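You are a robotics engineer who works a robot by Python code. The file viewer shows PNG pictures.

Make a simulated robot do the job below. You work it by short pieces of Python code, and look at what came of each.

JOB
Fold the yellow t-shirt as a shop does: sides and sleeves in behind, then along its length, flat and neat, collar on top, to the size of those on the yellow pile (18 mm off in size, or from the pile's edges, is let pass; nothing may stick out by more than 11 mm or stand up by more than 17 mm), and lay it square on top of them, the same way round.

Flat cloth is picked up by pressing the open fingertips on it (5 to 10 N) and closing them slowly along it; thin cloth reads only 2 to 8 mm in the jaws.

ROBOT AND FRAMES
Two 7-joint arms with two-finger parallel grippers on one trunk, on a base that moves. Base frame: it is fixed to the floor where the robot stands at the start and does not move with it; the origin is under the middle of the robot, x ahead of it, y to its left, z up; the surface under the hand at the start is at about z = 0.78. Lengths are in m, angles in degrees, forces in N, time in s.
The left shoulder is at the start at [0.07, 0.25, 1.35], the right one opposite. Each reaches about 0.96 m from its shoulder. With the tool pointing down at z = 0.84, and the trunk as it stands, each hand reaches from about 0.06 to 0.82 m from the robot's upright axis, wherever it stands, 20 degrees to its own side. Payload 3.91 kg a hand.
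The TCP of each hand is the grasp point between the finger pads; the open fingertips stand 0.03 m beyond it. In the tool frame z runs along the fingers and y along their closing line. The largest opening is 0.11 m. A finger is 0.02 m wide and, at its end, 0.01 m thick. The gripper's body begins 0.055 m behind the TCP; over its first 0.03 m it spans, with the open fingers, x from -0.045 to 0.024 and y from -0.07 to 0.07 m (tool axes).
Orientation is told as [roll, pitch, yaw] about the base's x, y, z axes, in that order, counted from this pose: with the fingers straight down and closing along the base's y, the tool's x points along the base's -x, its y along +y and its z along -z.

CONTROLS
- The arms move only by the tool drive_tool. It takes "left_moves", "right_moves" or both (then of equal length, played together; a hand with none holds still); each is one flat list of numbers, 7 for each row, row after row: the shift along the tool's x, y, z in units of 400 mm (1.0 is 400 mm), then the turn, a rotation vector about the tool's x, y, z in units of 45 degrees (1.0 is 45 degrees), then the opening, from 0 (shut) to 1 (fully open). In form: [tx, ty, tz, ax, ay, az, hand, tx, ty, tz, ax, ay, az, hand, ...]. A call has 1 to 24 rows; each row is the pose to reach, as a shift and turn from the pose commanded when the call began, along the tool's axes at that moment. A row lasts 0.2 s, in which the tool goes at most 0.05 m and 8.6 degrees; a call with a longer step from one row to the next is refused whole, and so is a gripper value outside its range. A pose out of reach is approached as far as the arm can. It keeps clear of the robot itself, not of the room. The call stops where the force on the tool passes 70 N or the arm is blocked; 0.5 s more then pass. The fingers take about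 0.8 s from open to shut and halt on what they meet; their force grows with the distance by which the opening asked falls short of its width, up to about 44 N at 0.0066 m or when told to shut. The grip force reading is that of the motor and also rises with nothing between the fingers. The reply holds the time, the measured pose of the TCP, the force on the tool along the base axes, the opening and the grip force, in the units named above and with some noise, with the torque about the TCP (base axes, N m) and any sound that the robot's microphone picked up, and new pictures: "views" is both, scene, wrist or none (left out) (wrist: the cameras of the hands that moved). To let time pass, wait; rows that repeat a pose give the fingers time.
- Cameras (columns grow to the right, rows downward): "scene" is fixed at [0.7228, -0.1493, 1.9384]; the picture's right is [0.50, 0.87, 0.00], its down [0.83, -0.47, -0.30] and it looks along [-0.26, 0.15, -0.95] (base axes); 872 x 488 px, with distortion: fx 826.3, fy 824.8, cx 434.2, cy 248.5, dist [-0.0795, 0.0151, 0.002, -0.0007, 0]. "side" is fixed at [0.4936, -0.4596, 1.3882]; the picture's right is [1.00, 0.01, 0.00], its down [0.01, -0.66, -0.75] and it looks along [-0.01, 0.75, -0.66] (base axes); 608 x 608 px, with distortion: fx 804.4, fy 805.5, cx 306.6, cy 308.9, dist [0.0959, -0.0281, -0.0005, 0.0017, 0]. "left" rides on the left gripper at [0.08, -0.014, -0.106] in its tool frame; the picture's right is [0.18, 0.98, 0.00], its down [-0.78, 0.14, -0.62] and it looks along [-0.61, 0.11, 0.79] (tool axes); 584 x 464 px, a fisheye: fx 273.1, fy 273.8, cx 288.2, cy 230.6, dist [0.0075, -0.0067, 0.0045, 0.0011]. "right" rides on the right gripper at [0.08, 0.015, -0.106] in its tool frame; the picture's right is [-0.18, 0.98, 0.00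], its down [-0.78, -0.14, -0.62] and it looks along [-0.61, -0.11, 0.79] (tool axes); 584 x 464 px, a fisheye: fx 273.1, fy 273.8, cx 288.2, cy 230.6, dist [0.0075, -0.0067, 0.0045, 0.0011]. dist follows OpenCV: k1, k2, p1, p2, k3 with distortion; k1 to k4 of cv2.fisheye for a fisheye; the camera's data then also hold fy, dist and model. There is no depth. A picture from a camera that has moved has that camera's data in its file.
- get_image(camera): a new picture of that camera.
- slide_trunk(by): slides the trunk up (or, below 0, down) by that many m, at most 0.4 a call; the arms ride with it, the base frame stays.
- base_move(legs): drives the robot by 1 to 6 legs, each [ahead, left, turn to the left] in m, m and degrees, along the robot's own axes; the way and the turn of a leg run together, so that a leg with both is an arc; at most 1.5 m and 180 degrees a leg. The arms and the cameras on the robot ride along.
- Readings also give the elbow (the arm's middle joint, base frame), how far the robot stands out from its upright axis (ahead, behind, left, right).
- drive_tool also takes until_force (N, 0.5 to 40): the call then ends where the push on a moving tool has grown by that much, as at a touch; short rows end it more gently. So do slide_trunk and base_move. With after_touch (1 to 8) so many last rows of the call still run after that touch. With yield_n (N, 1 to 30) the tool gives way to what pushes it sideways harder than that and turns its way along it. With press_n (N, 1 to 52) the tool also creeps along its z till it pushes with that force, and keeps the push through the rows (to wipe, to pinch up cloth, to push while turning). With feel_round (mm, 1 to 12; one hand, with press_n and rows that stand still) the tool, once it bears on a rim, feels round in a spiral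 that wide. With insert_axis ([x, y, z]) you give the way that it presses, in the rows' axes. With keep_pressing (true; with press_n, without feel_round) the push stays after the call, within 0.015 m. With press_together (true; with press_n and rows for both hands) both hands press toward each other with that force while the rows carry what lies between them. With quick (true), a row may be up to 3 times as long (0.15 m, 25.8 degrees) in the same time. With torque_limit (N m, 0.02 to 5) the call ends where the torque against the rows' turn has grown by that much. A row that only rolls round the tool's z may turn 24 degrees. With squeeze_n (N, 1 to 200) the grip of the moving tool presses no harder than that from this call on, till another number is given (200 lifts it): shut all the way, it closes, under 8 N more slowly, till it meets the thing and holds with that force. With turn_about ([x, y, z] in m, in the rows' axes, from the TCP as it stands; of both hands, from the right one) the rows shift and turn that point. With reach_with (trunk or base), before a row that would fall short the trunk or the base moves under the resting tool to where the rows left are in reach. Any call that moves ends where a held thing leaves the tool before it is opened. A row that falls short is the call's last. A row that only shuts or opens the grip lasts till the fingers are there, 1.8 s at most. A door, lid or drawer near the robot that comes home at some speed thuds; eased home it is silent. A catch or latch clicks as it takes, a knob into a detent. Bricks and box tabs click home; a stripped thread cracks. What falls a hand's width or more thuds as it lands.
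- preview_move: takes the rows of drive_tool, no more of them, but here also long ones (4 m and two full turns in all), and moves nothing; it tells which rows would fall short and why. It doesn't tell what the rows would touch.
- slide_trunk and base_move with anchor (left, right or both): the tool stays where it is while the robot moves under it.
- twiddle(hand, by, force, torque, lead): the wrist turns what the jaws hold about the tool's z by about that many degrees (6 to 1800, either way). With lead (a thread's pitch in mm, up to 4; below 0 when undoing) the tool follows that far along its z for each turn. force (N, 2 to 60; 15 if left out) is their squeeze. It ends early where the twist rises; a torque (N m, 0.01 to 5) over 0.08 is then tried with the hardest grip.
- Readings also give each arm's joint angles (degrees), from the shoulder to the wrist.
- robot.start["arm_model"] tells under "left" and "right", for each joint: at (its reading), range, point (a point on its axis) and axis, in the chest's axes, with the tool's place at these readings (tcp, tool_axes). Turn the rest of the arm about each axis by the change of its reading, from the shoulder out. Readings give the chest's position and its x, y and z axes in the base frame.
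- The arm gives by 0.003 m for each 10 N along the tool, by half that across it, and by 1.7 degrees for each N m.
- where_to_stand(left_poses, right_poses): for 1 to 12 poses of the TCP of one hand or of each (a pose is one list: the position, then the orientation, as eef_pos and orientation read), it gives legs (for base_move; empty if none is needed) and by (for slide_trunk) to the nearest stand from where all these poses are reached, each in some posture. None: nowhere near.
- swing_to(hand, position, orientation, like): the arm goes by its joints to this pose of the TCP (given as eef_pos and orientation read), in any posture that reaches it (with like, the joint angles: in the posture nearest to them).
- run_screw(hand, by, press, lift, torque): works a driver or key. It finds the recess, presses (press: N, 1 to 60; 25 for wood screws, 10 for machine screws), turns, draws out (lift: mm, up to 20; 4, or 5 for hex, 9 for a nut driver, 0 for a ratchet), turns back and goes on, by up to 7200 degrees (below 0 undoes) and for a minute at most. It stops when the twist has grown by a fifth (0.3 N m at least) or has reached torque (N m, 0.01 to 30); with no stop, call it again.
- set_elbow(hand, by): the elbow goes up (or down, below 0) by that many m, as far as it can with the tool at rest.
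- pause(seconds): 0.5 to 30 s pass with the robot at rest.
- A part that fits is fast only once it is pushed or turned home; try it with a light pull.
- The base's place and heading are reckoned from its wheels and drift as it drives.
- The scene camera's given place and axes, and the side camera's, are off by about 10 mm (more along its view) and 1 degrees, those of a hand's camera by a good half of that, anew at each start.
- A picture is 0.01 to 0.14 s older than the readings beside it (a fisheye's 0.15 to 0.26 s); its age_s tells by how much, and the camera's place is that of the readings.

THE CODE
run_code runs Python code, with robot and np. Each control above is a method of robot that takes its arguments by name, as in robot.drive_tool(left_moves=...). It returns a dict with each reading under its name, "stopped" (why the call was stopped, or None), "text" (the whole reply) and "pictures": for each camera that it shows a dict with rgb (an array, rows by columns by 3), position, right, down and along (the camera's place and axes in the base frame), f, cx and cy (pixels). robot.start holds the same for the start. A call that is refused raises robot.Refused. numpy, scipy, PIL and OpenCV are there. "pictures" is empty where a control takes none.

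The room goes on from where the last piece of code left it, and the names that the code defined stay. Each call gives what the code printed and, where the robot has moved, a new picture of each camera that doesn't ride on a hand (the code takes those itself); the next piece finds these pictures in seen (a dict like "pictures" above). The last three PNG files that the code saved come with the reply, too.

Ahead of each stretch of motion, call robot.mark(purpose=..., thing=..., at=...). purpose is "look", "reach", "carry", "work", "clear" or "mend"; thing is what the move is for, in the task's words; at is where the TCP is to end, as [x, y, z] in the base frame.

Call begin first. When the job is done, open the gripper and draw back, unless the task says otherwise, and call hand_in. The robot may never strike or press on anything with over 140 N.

Request:
begin()

```text
The code runs in /workdir/runs/start0.
clock: 0.0
left_eef_pos: [0.5944, 0.2554, 0.9877]
left_orientation: [-0.3, 0.1, 0.3]
left_force: [0.0, 0.0, 0.0]
left_ft_torque: [0.0, 0.0, 0.0]
left_grip_width: 0.11
left_gripper_force: 0.1
left_joint angles: [30.6, 21.9, -22.2, 95.6, 33.0, -114.9, 25.6]
left_elbow: [0.276, 0.392, 1.0381]
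right_eef_pos: [0.4014, -0.1307, 1.084]
right_orientation: [-0.5, 0.2, 0.3]
right_force: [0.0, 0.0, 0.0]
right_ft_torque: [0.0, 0.0, 0.0]
right_grip_width: 0.11
right_gripper_force: 0.0
right_joint angles: [68.2, 40.8, -80.3, 131.0, -105.6, 97.5, -92.4]
right_elbow: [0.364, -0.4961, 1.236]
trunk travel left (down, up): [-0.785, 0.155]
robot x, y, heading: [-0.0041, 0.0019, -0.2]
stands out: [0.65, 0.29, 0.47, 0.57]
chest position: [0.0047, -0.0001, 1.3499]
chest axes: [[1.0, 0.0, -0.0036], [0.0, 1.0, 0.0], [0.0036, 0.0, 1.0]]
at 0 s; pictures: scene, side
```

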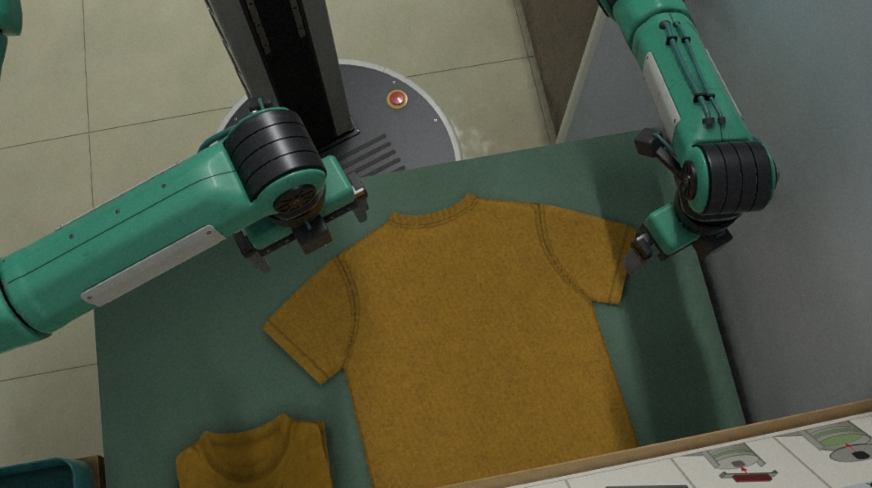

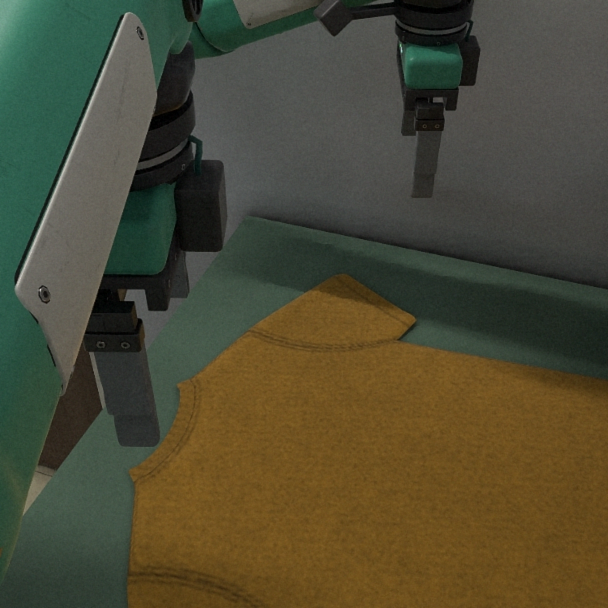

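```python
import numpy as np, cv2, json
from PIL import Image
s=robot.start
print(s.keys())
print(s['text'][:3000])
for k,v in s['pictures'].items():
    print(k,{a:(b if a!='rgb' else b.shape) for a,b in v.items()})
print(s['arm_model'])
P={}
for c in ['left','right','scene','side']:
    r=robot.get_image(camera=c)
    P[c]=r['pictures'][c]
    print(c,{a:(b if a!='rgb' else b.shape) for a,b in P[c].items()})
P0=P
def save(n,im,sc=1):
    if sc!=1: im=cv2.resize(im,None,fx=sc,fy=sc,interpolation=cv2.INTER_CUBIC)
    Image.fromarray(im).save(n)
save('l.png',P['left']['rgb'],2);save('r.png',P['right']['rgb'],2);save('s.png',P['scene']['rgb'],2)
```

```text
dict_keys(['stopped', 'text', 'clock', 'left_eef_pos', 'left_orientation', 'left_force', 'left_ft_torque', 'left_grip_width', 'left_gripper_force', 'left_joint angles', 'left_elbow', 'right_eef_pos', 'right_orientation', 'right_force', 'right_ft_torque', 'right_grip_width', 'right_gripper_force', 'right_joint angles', 'right_elbow', 'trunk travel left (down, up)', 'robot x, y, heading', 'stands out', 'chest position', 'chest axes', 'pictures', 'arm_model'])
clock: 0.0
left_eef_pos: [0.5944, 0.2554, 0.9877]
left_orientation: [-0.3, 0.1, 0.3]
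left_force: [0.0, 0.0, 0.0]
left_ft_torque: [0.0, 0.0, 0.0]
left_grip_width: 0.11
left_gripper_force: 0.1
left_joint angles: [30.6, 21.9, -22.2, 95.6, 33.0, -114.9, 25.6]
left_elbow: [0.276, 0.392, 1.0381]
right_eef_pos: [0.4014, -0.1307, 1.084]
right_orientation: [-0.5, 0.2, 0.3]
right_force: [0.0, 0.0, 0.0]
right_ft_torque: [0.0, 0.0, 0.0]
right_grip_width: 0.11
right_gripper_force: 0.0
right_joint angles: [68.2, 40.8, -80.3, 131.0, -105.6, 97.5, -92.4]
right_elbow: [0.364, -0.4961, 1.236]
trunk travel left (down, up): [-0.785, 0.155]
robot x, y, heading: [-0.0041, 0.0019, -0.2]
stands out: [0.65, 0.29, 0.47, 0.57]
chest position: [0.0047, -0.0001, 1.3499]
chest axes: [[1.0, 0.0, -0.0036], [0.0, 1.0, 0.0], [0.0036, 0.0, 1.0]]
scene {'position': array([ 0.7228, -0.1493,  1.9384]), 'right': array([0.4982, 0.8671, 0.    ]), 'down': array([ 0.8265, -0.4749, -0.3023]), 'along': array([-0.2621,  0.1506, -0.9532]), 'f': 826.3, 'cx': 434.2, 'cy': 248.5, 'fy': 824.8, 'dist': array([-0.0795,  0.0151,  0.002 , -0.0007,  0.    ]), 'model': 'radial', 'age_s': 0.065, 'rgb': (488, 872, 3)}
right {'position': array([ 0.3213, -0.1152,  1.1904]), 'right': array([ 0.1728,  0.9849, -0.0094]), 'down': array([ 0.7783, -0.1307,  0.6141]), 'along': array([ 0.6036, -0.1135, -0.7892]), 'f': 273.1, 'cx': 288.2, 'cy': 230.6, 'fy': 273.8, 'dist': array([ 0.0075, -0.0067,  0.0045,  0.0011]), 'model': 'fisheye', 'age_s': 0.228, 'rgb': (464, 584, 3)}
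left {'position': array([0.5144, 0.2408, 1.0937]), 'right': array([-0.1833,  0.9831, -0.0058]), 'down': array([0.7755, 0.1482, 0.6136]), 'along': array([ 0.6042,  0.1079, -0.7895]), 'f': 273.1, 'cx': 288.2, 'cy': 230.6, 'fy': 273.8, 'dist': array([ 0.0075, -0.0067,  0.0045,  0.0011]), 'model': 'fisheye', 'age_s': 0.25, 'rgb': (464, 584, 3)}
side {'position': array([ 0.4936, -0.4596,  1.3882]), 'right': array([0.9999, 0.0135, 0.    ]), 'down': array([ 0.0089, -0.6588, -0.7522]), 'along': array([-0.0101,  0.7522, -0.6589]), 'f': 804.4, 'cx': 306.6, 'cy': 308.9, 'fy': 805.5, 'dist': array([ 0.0959, -0.0281, -0.0005,  0.0017,  0.    ]), 'model': 'radial', 'age_s': 0.049, 'rgb': (608, 608, 3)}
{'left': {'at': [30.62, 21.9, -22.23, 95.56, 32.99, -114.94, 25.6], 'range': [[-66.0, 170.0], [-23.0, 147.0], [-147.0, 147.0], [2.0, 144.0], [-164.0, 164.0], [-115.0, 115.0], [-172.0, 172.0]], 'point': [[0.0651, 0.1744, 0.0006], [0.0651, 0.25, 0.0006], [0.1222, 0.2948, -0.095], [0.2726, 0.3922, -0.3111], [0.3805, 0.3533, -0.2755], [0.5861, 0.2563, -0.1676], [0.5864, 0.256, -0.2226]], 'axis': [[0.0, -1.0, 0.0], [0.8587, 0.0, 0.5124], [-0.4755, -0.3729, 0.7968], [-0.148, -0.8589, -0.4903], [-0.817, 0.3855, -0.4288], [-0.4276, -0.904, 0.0019], [-0.0063, 0.0051, 1.0]], 'slides': [False, False, False, False, False, False, False], 'tcp': [0.5873, 0.2553, -0.3576], 'tool_axes': [[-1.0, -0.0051, -0.0063], [-0.005, 1.0, -0.0052], [0.0063, -0.0051, -1.0]]}, 'right': {'at': [68.2, 40.77, -80.28, 131.01, -105.62, 97.5, -92.43], 'range': [[-66.0, 170.0], [-23.0, 147.0], [-147.0, 147.0], [2.0, 144.0], [-164.0, 164.0], [-115.0, 115.0], [-172.0, 172.0]], 'point': [[0.0651, -0.1744, 0.0006], [0.0651, -0.25, 0.0006], [0.1496, -0.3283, -0.0329], [0.36, -0.4962, -0.1125], [0.3836, -0.3789, -0.1032], [0.3927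, -0.1293, -0.0724], [0.393, -0.1298, -0.1274]], 'axis': [[0.0, -1.0, 0.0], [-0.368, 0.0, -0.9298], [0.7042, -0.653, -0.2787], [0.2602, -0.1278, 0.9571], [0.0363, 0.9918, 0.1226], [-0.9993, 0.0372, -0.0047], [0.0044, -0.0082, -1.0]], 'slides': [False, False, False, False, False, False, False], 'tcp': [0.3936, -0.1309, -0.2624], 'tool_axes': [[-1.0, -0.0052, -0.0043], [-0.0052, 1.0, -0.0082], [0.0044, -0.0082, -1.0]]}}
left {'position': array([0.5144, 0.2408, 1.0937]), 'right': array([-0.1833,  0.9831, -0.0058]), 'down': array([0.7755, 0.1482, 0.6136]), 'along': array([ 0.6042,  0.1079, -0.7895]), 'f': 273.1, 'cx': 288.2, 'cy': 230.6, 'fy': 273.8, 'dist': array([ 0.0075, -0.0067,  0.0045,  0.0011]), 'model': 'fisheye', 'age_s': 0.25, 'rgb': (464, 584, 3)}
right {'position': array([ 0.3213, -0.1152,  1.1904]), 'right': array([ 0.1728,  0.9849, -0.0094]), 'down': array([ 0.7783, -0.1307,  0.6141]), 'along': array([ 0.6036, -0.1135, -0.7892]), 'f': 273.1, 'cx': 288.2, 'cy': 230.6, 'fy': 273.8, 'dist': array([ 0.0075, -0.0067,  0.0045,  0.0011]), 'model': 'fisheye', 'age_s': 0.228, 'rgb': (464, 584, 3)}
scene {'position': array([ 0.7228, -0.1493,  1.9384]), 'right': array([0.4982, 0.8671, 0.    ]), 'down': array([ 0.8265, -0.4749, -0.3023]), 'along': array([-0.2621,  0.1506, -0.9532]), 'f': 826.3, 'cx': 434.2, 'cy': 248.5, 'fy': 824.8, 'dist': array([-0.0795,  0.0151,  0.002 , -0.0007,  0.    ]), 'model': 'radial', 'age_s': 0.065, 'rgb': (488, 872, 3)}
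side {'position': array([ 0.4936, -0.4596,  1.3882]), 'right': array([0.9999, 0.0135, 0.    ]), 'down': array([ 0.0089, -0.6588, -0.7522]), 'along': array([-0.0101,  0.7522, -0.6589]), 'f': 804.4, 'cx': 306.6, 'cy': 308.9, 'fy': 805.5, 'dist': array([ 0.0959, -0.0281, -0.0005,  0.0017,  0.    ]), 'model': 'radial', 'age_s': 0.049, 'rgb': (608, 608, 3)}
at 0 s; pictures: l.png, r.png, s.png
```

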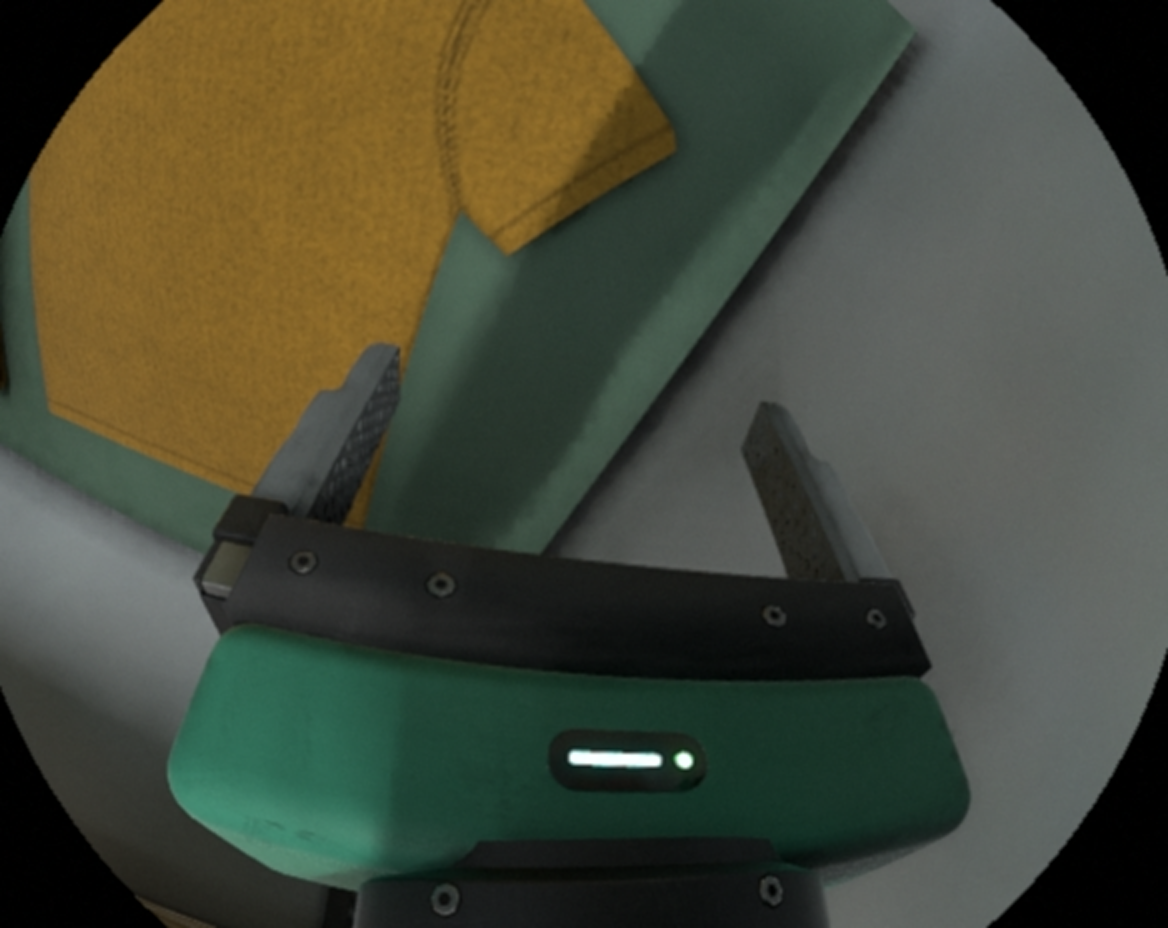

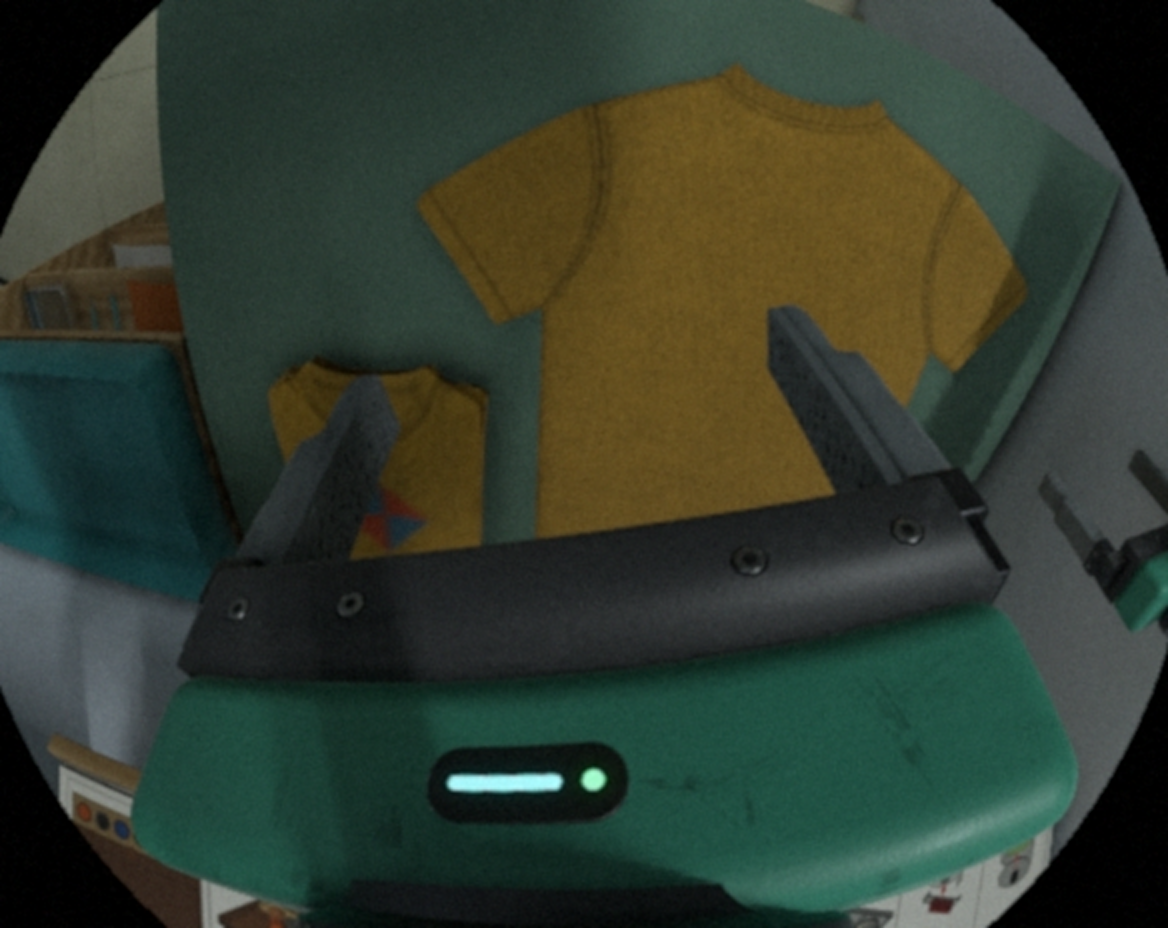

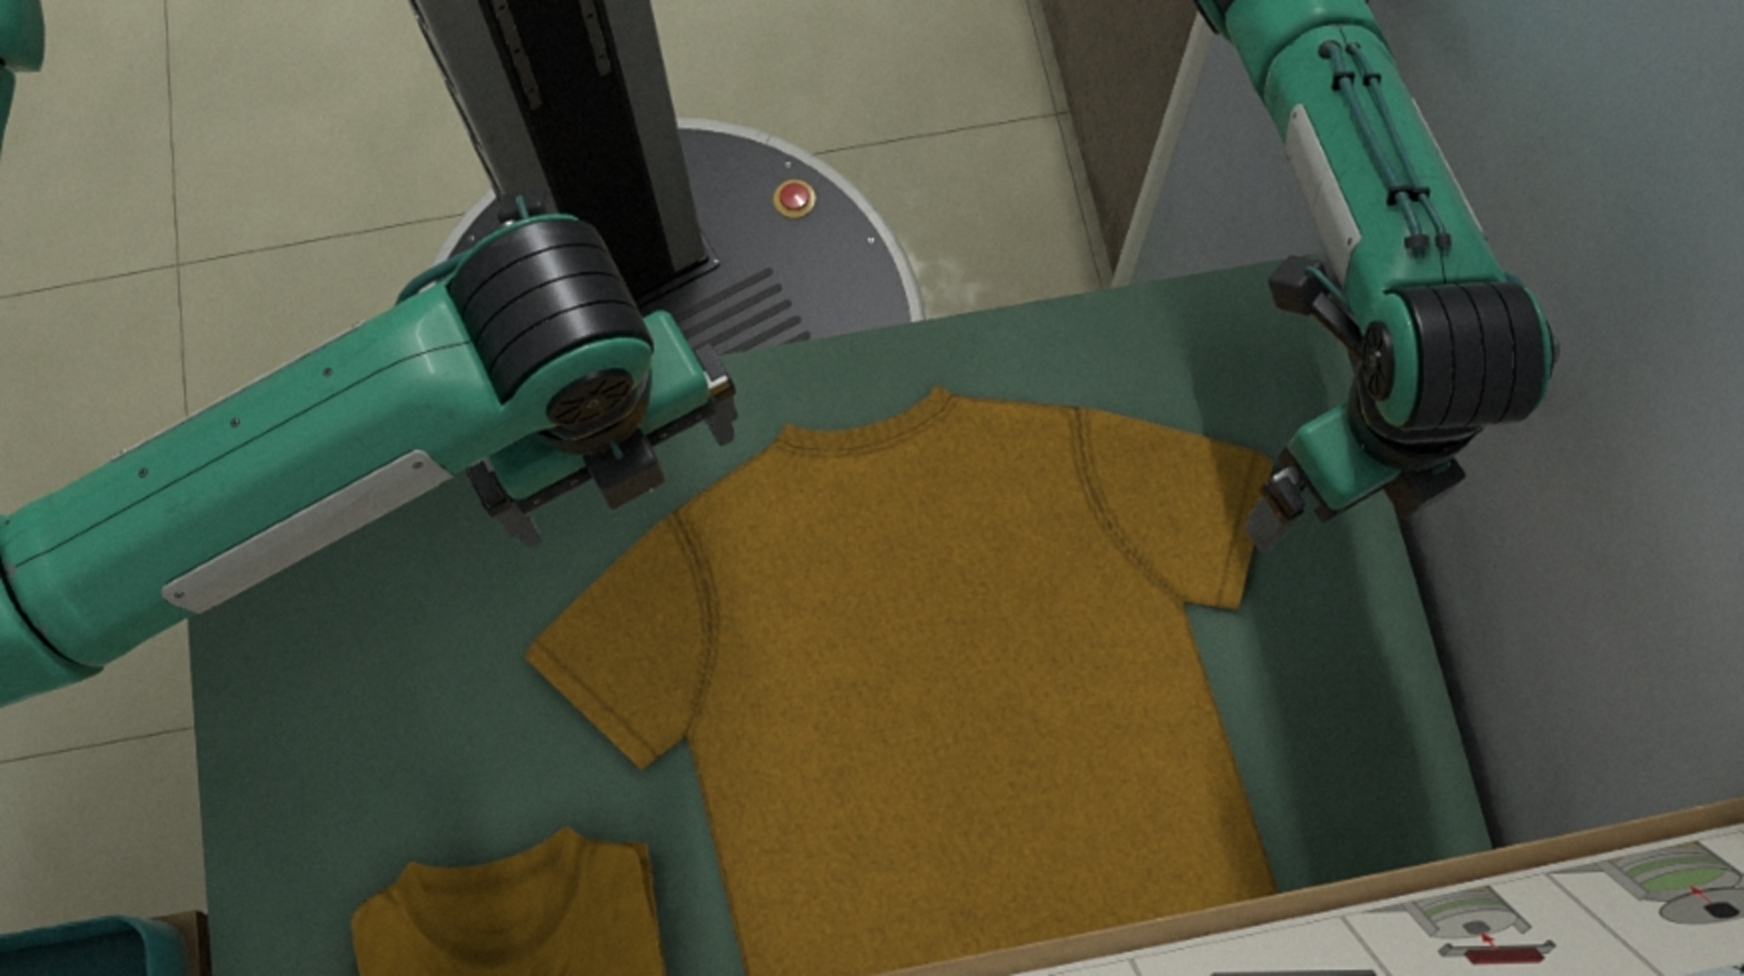

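```python
def proj(cam,X):
    X=np.asarray(X,float); sh=X.shape[:-1]; X=X.reshape(-1,3)-cam['position']
    x=X@cam['right'];y=X@cam['down'];z=X@cam['along']
    d=cam['dist']
    if cam['model']=='fisheye':
        r=np.hypot(x,y);th=np.arctan2(r,z)
        td=th*(1+d[0]*th**2+d[1]*th**4+d[2]*th**6+d[3]*th**8)
        u=td*x/np.maximum(r,1e-9);v=td*y/np.maximum(r,1e-9)
        bad=th>1.3
    else:
        a=x/z;b=y/z;r2=a*a+b*b;k=1+d[0]*r2+d[1]*r2**2+d[4]*r2**3
        u=a*k+2*d[2]*a*b+d[3]*(r2+2*a*a);v=b*k+d[2]*(r2+2*b*b)+2*d[3]*a*b
        bad=(z<0.01)|(r2>0.8)
    U=cam['f']*u+cam['cx'];V=cam['fy']*v+cam['cy']
    U[bad]=-1000;V[bad]=-1000
    return np.stack([U,V],-1).reshape(*sh,2)
def ray(cam,uv):
    uv=np.asarray(uv,float).reshape(-1,1,2)
    K=np.array([[cam['f'],0,cam['cx']],[0,cam['fy'],cam['cy']],[0,0,1]])
    if cam['model']=='fisheye': n=cv2.fisheye.undistortPoints(uv,K,np.array(cam['dist'],float))
    else: n=cv2.undistortPoints(uv,K,np.array(cam['dist'],float))
    n=n.reshape(-1,2)
    d=n[:,:1]*cam['right']+n[:,1:]*cam['down']+cam['along']
    return d/np.linalg.norm(d,axis=1,keepdims=True)
def hit(cam,uv,z=0.78):
    d=ray(cam,uv);t=(z-cam['position'][2])/d[:,2]
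    return cam['position']+d*t[:,None]
def tri(obs):
    A=np.zeros((3,3));b=np.zeros(3)
    for c,uv in obs:
        d=ray(c,uv)[0];M=np.eye(3)-np.outer(d,d);A+=M;b+=M@c['position']
    X=np.linalg.solve(A,b)
    return X,[np.round(proj(c,X)-uv,1) for c,uv in obs]
# ortho: picture right = +y, down = +x
def ortho(cam,z=0.78,xr=(0.1,1.1),yr=(-0.7,0.5),res=0.001,grid=True,gain=1.3):
    xs=np.arange(xr[0],xr[1],res);ys=np.arange(yr[0],yr[1],res)
    Y,X=np.meshgrid(ys,xs)
    uv=proj(cam,np.stack([X,Y,np.full_like(X,z)],-1)).astype(np.float32)
    im=cv2.remap(cam['rgb'],uv[...,0],uv[...,1],cv2.INTER_CUBIC)
    im=np.clip(im*gain,0,255).astype(np.uint8)
    if grid:
        for x in np.arange(np.ceil(xr[0]*10)/10,xr[1],0.1):
            r=int(round((x-xr[0])/res));cv2.line(im,(0,r),(im.shape[1],r),(200,200,255),1);cv2.putText(im,'%.1f'%x,(2,r-2),0,0.45,(255,255,255),1)
        for y in np.arange(np.ceil(yr[0]*10)/10,yr[1],0.1):
            r=int(round((y-yr[0])/res));cv2.line(im,(r,0),(r,im.shape[0]),(200,200,255),1);cv2.putText(im,'%.1f'%y,(r+2,12),0,0.45,(255,255,255),1)
    return im
save('a.png',ortho(P['scene']));save('b.png',ortho(P['right']));save('c.png',ortho(P['left']))
```

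```text
at 0 s; pictures: a.png, b.png, c.png
```

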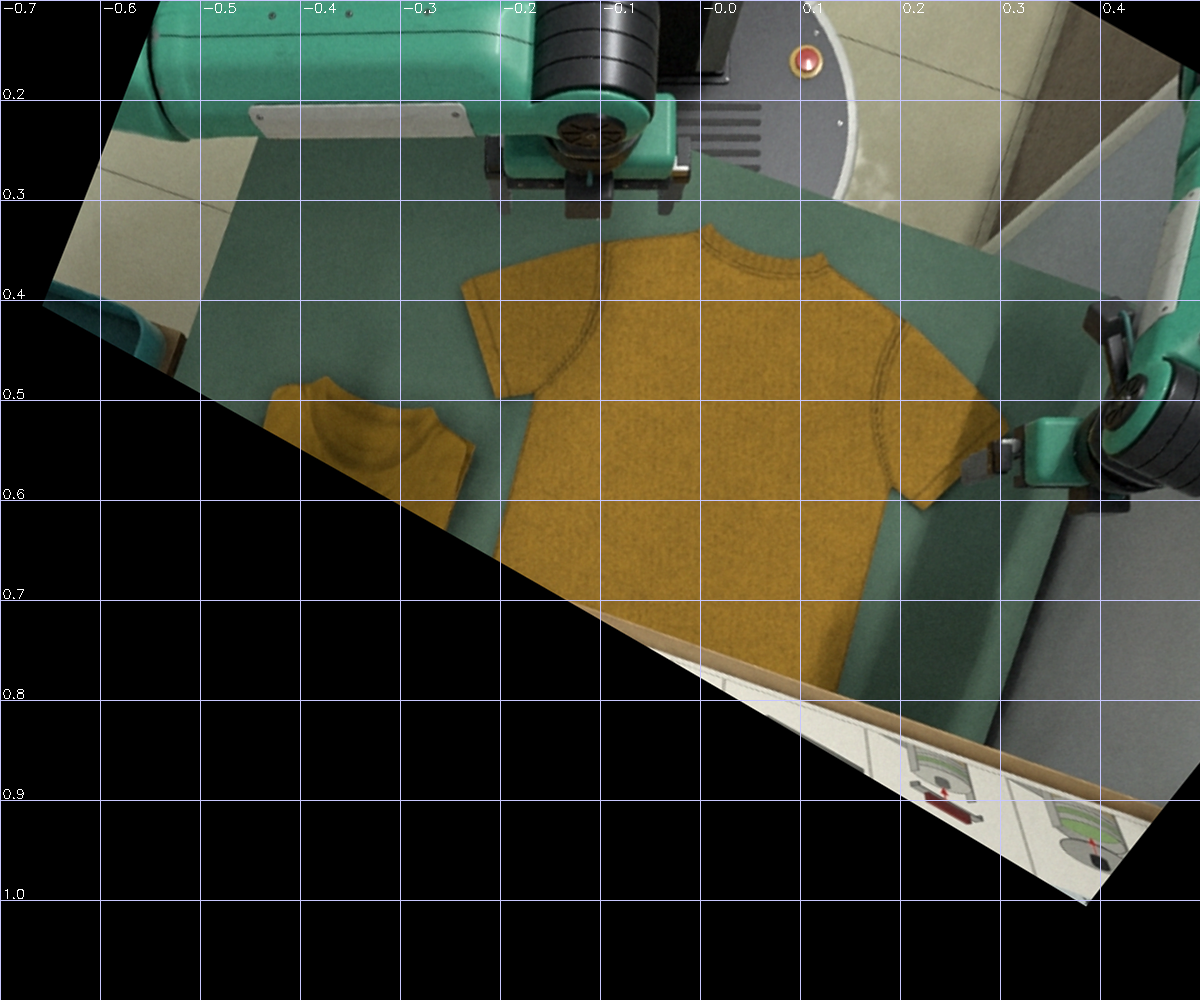

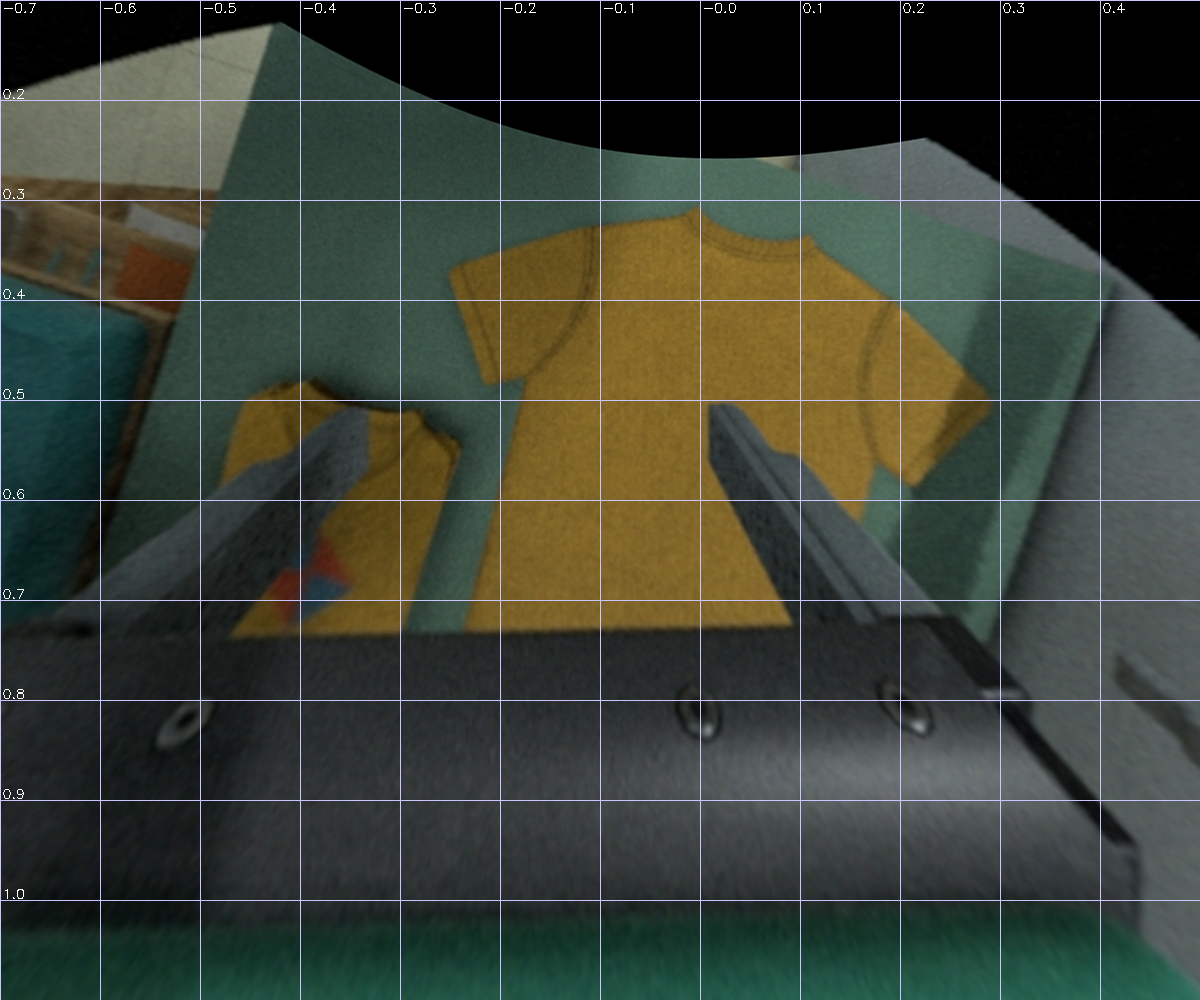

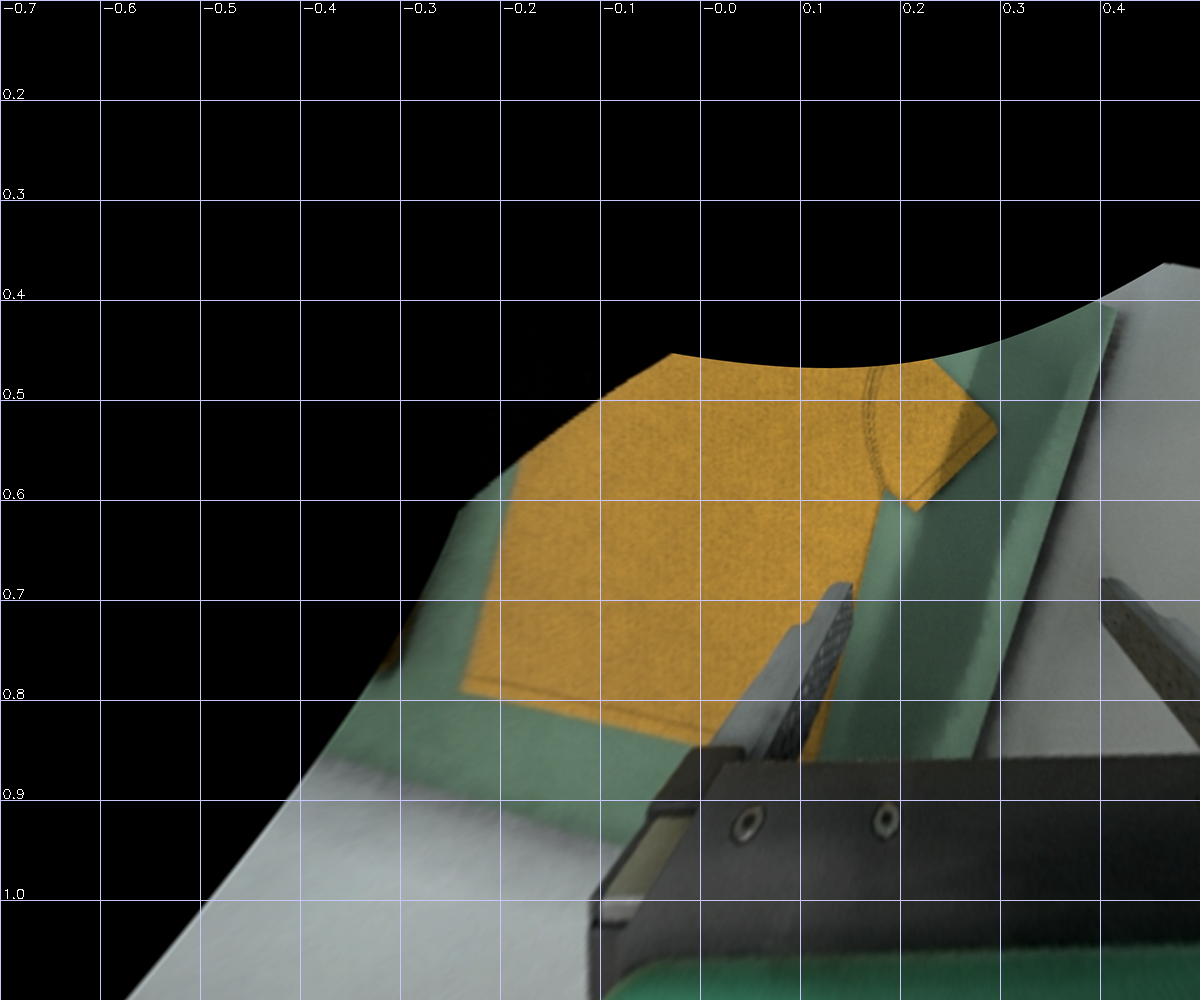

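```python
sc=P['scene']
d1,d2=ray(sc,[[440,487],[871,400]])
n=np.cross(d1,d2);n/=np.linalg.norm(n);print(n)
for c,uvs in [('right',[[26,371],[68,388]]),('left',[[72,451],[108,462]])]:
    for uv in uvs:
        d=ray(P[c],uv)[0];t=((sc['position']-P[c]['position'])@n)/(d@n);print(c,uv,P[c]['position']+t*d)
im=P['right']['rgb'][330:464]
save('a.png',np.clip(im*1.5,0,255).astype(np.uint8),3)
save('b.png',ortho(P['side']))
save('c.png',P['side']['rgb'],2)
```

```text
[ 0.94290792 -0.33228239 -0.02265112]
right [26, 371] [ 0.56026135 -0.55574802  1.13475502]
right [68, 388] [ 0.58909301 -0.47361899  1.1301446 ]
left [72, 451] [0.7879043  0.09193885 1.10965225]
left [108, 462] [0.79967811 0.12554888 1.10672055]
at 0 s; pictures: a.png, b.png, c.png
```

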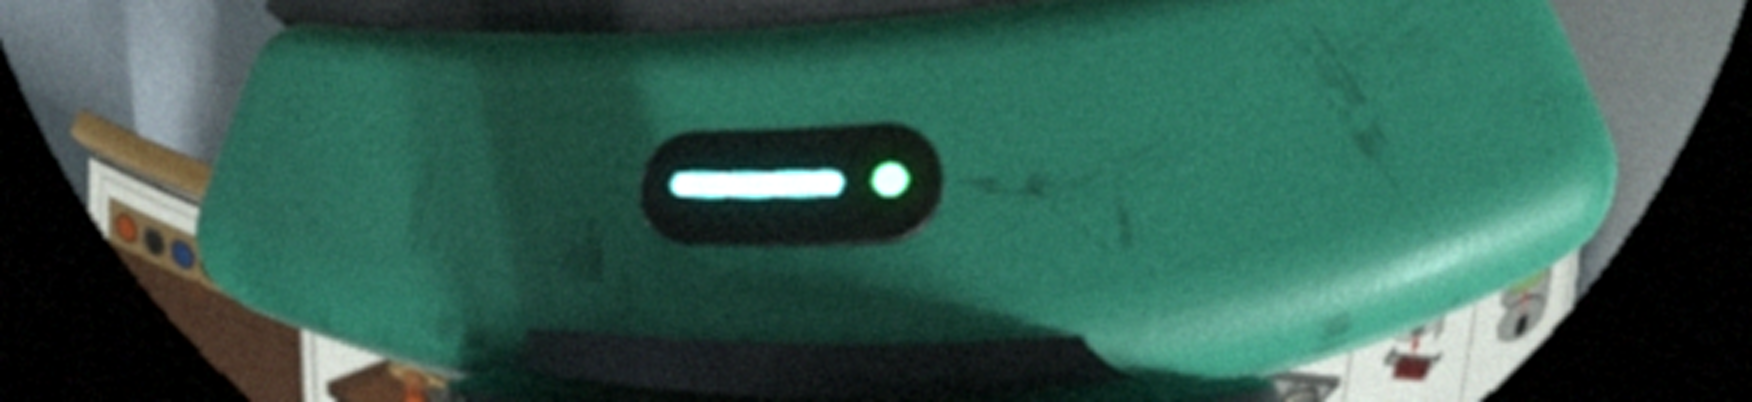

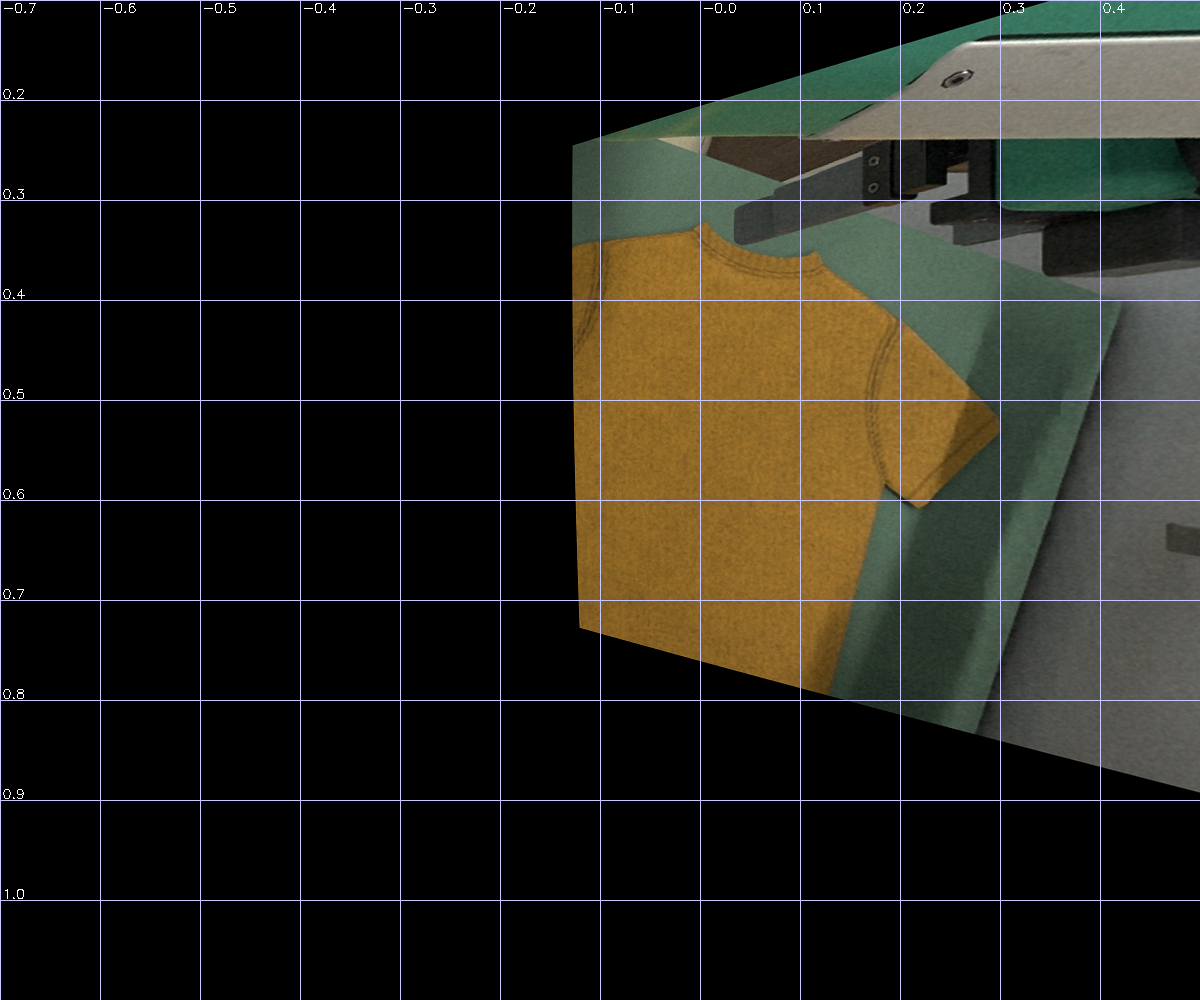

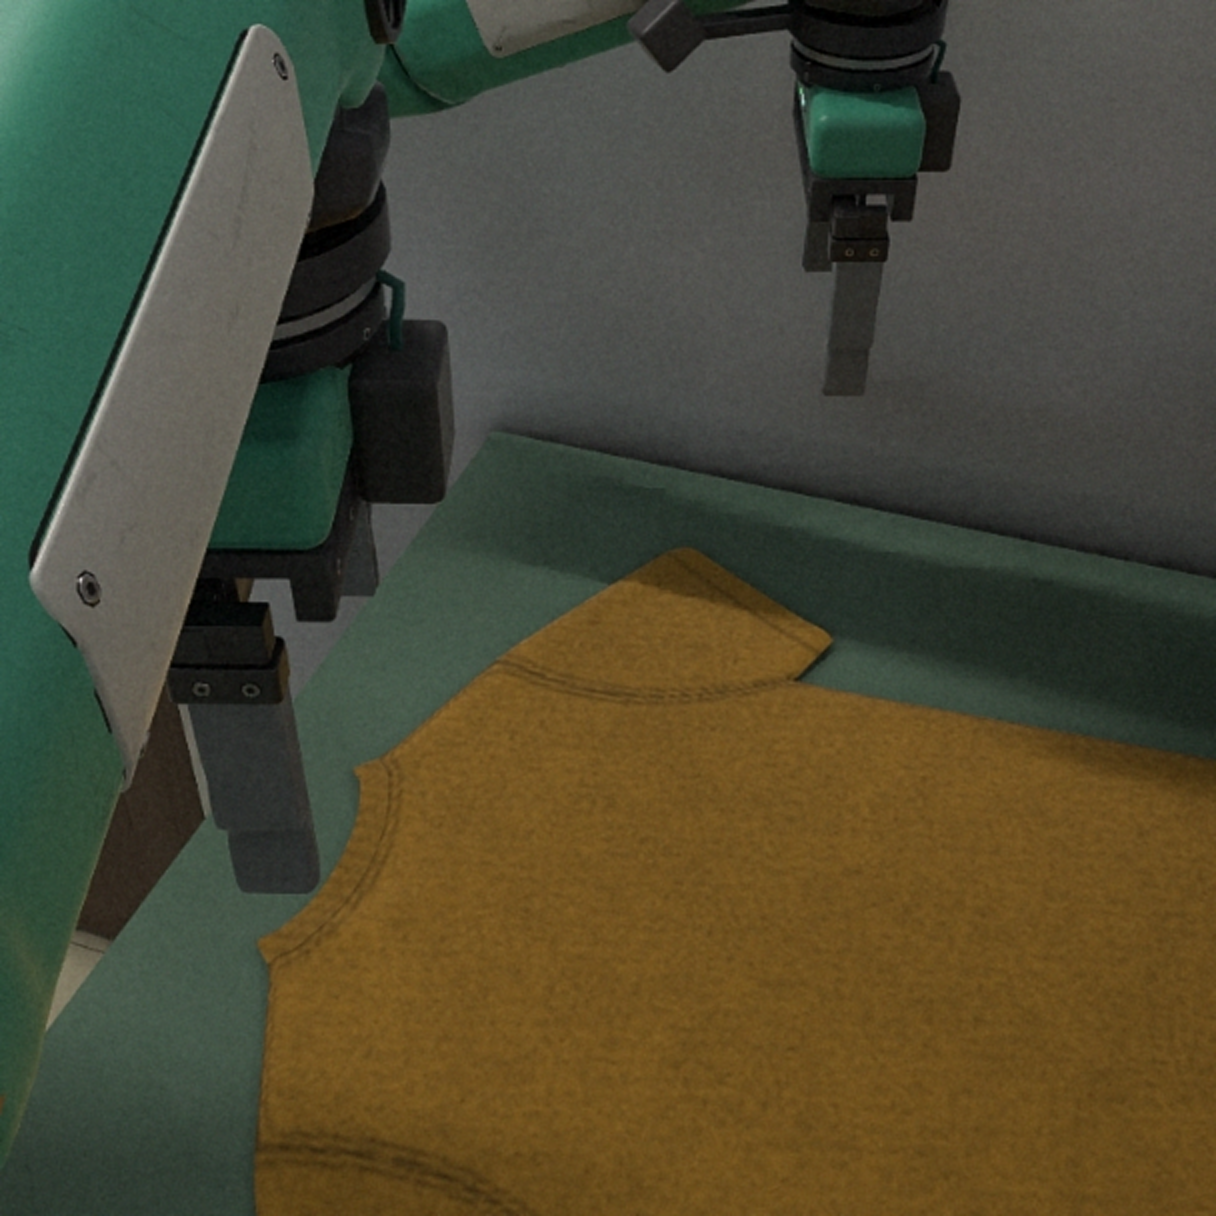

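```python
def avgimg(c,n=4):
    ps=[robot.get_image(camera=c)['pictures'][c] for _ in range(n)]
    p=dict(ps[-1]);p['rgb']=np.mean([q['rgb'].astype(float) for q in ps],0).round().astype(np.uint8);return p
P0={c:avgimg(c) for c in ['left','right','scene','side']}
def tiles(items,h=20,sc=6,gain=1.6,ncol=6):
    T=[]
    for name,cam,uv in items:
        u,v=uv
        M=np.array([[1/sc,0,u-h],[0,1/sc,v-h]])
        t=cv2.warpAffine(cam['rgb'],M,(2*h*sc,2*h*sc),flags=cv2.INTER_CUBIC|cv2.WARP_INVERSE_MAP)
        t=np.clip(t*gain,0,255).astype(np.uint8)
        c=h*sc
        for a,b in [((c-14,c),(c-5,c)),((c+5,c),(c+14,c)),((c,c-14),(c,c-5)),((c,c+5),(c,c+14))]: cv2.line(t,a,b,(255,0,255),1)
        cv2.putText(t,'%s %.1f,%.1f'%(name,u,v),(2,12),0,0.42,(255,255,255),1)
        T.append(t)
    while len(T)%ncol:T.append(np.zeros_like(T[0]))
    return np.vstack([np.hstack(T[i:i+ncol]) for i in range(0,len(T),ncol)])
obs0={
'scene':dict(cR=(393,211),cL=(468,192.5),tipR=(262.5,328),lowR=(321.5,384.5),pitR=(344,369),pitL=(592,301),lowL=(619.5,304.5),shR=(337,256),shL=(539,203.5),pcR=(205,431),pcL=(283,413),psL=(324,421)),
'right':dict(cR=(368.5,32),cL=(440,50),tipR=(208.5,100),lowR=(249,162),pitR=(271,154),pitL=(465,177),lowL=(476,186),tipL=(514,146),shR=(296,52),shL=(479,91),tc=(560,89),pcR=(157,179),pcL=(215,183),psL=(244,196)),
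'left':dict(pitL=(230.5,106),lowL=(253.5,127.5),tipL=(338.5,73),hemR=(24.5,205.5),tc=(457.5,17)),
'side':dict(cR=(128.5,471),cL=(177,385),pitL=(397,340),lowL=(416.5,321),tipL=(343,273),shL=(251,329),shR=(128,573),tc=(246,215.5))}
it=[(c[:2]+':'+k,P0[c],uv) for c in obs0 for k,uv in obs0[c].items()]
save('a.png',tiles(it[:21],ncol=7));save('b.png',tiles(it[21:],ncol=7))
from scipy.spatial.transform import Rotation as Rot
R0=np.diag([-1.,1,-1])
def rpy2R(o): return Rot.from_euler('xyz',o,degrees=True).as_matrix()@R0
def R2rpy(R): return Rot.from_matrix(R@R0).as_euler('xyz',degrees=True)
it=[]
for h in ['left','right']:
    R=rpy2R(s[h+'_orientation']);p=np.array(s[h+'_eef_pos'])
    for c in P0:
        for sy in (-1,1):
            uv=proj(P0[c],p+R@np.array([0.0,sy*0.06,0.03]))
            H,W=P0[c]['rgb'].shape[:2]
            if 0<uv[0]<W and 0<uv[1]<H: it.append((c[:2]+':'+h[0]+str(sy),P0[c],uv))
save('c.png',tiles(it,h=30,sc=5,ncol=5,gain=2))
```

```text
at 0 s; pictures: a.png, b.png, c.png
```

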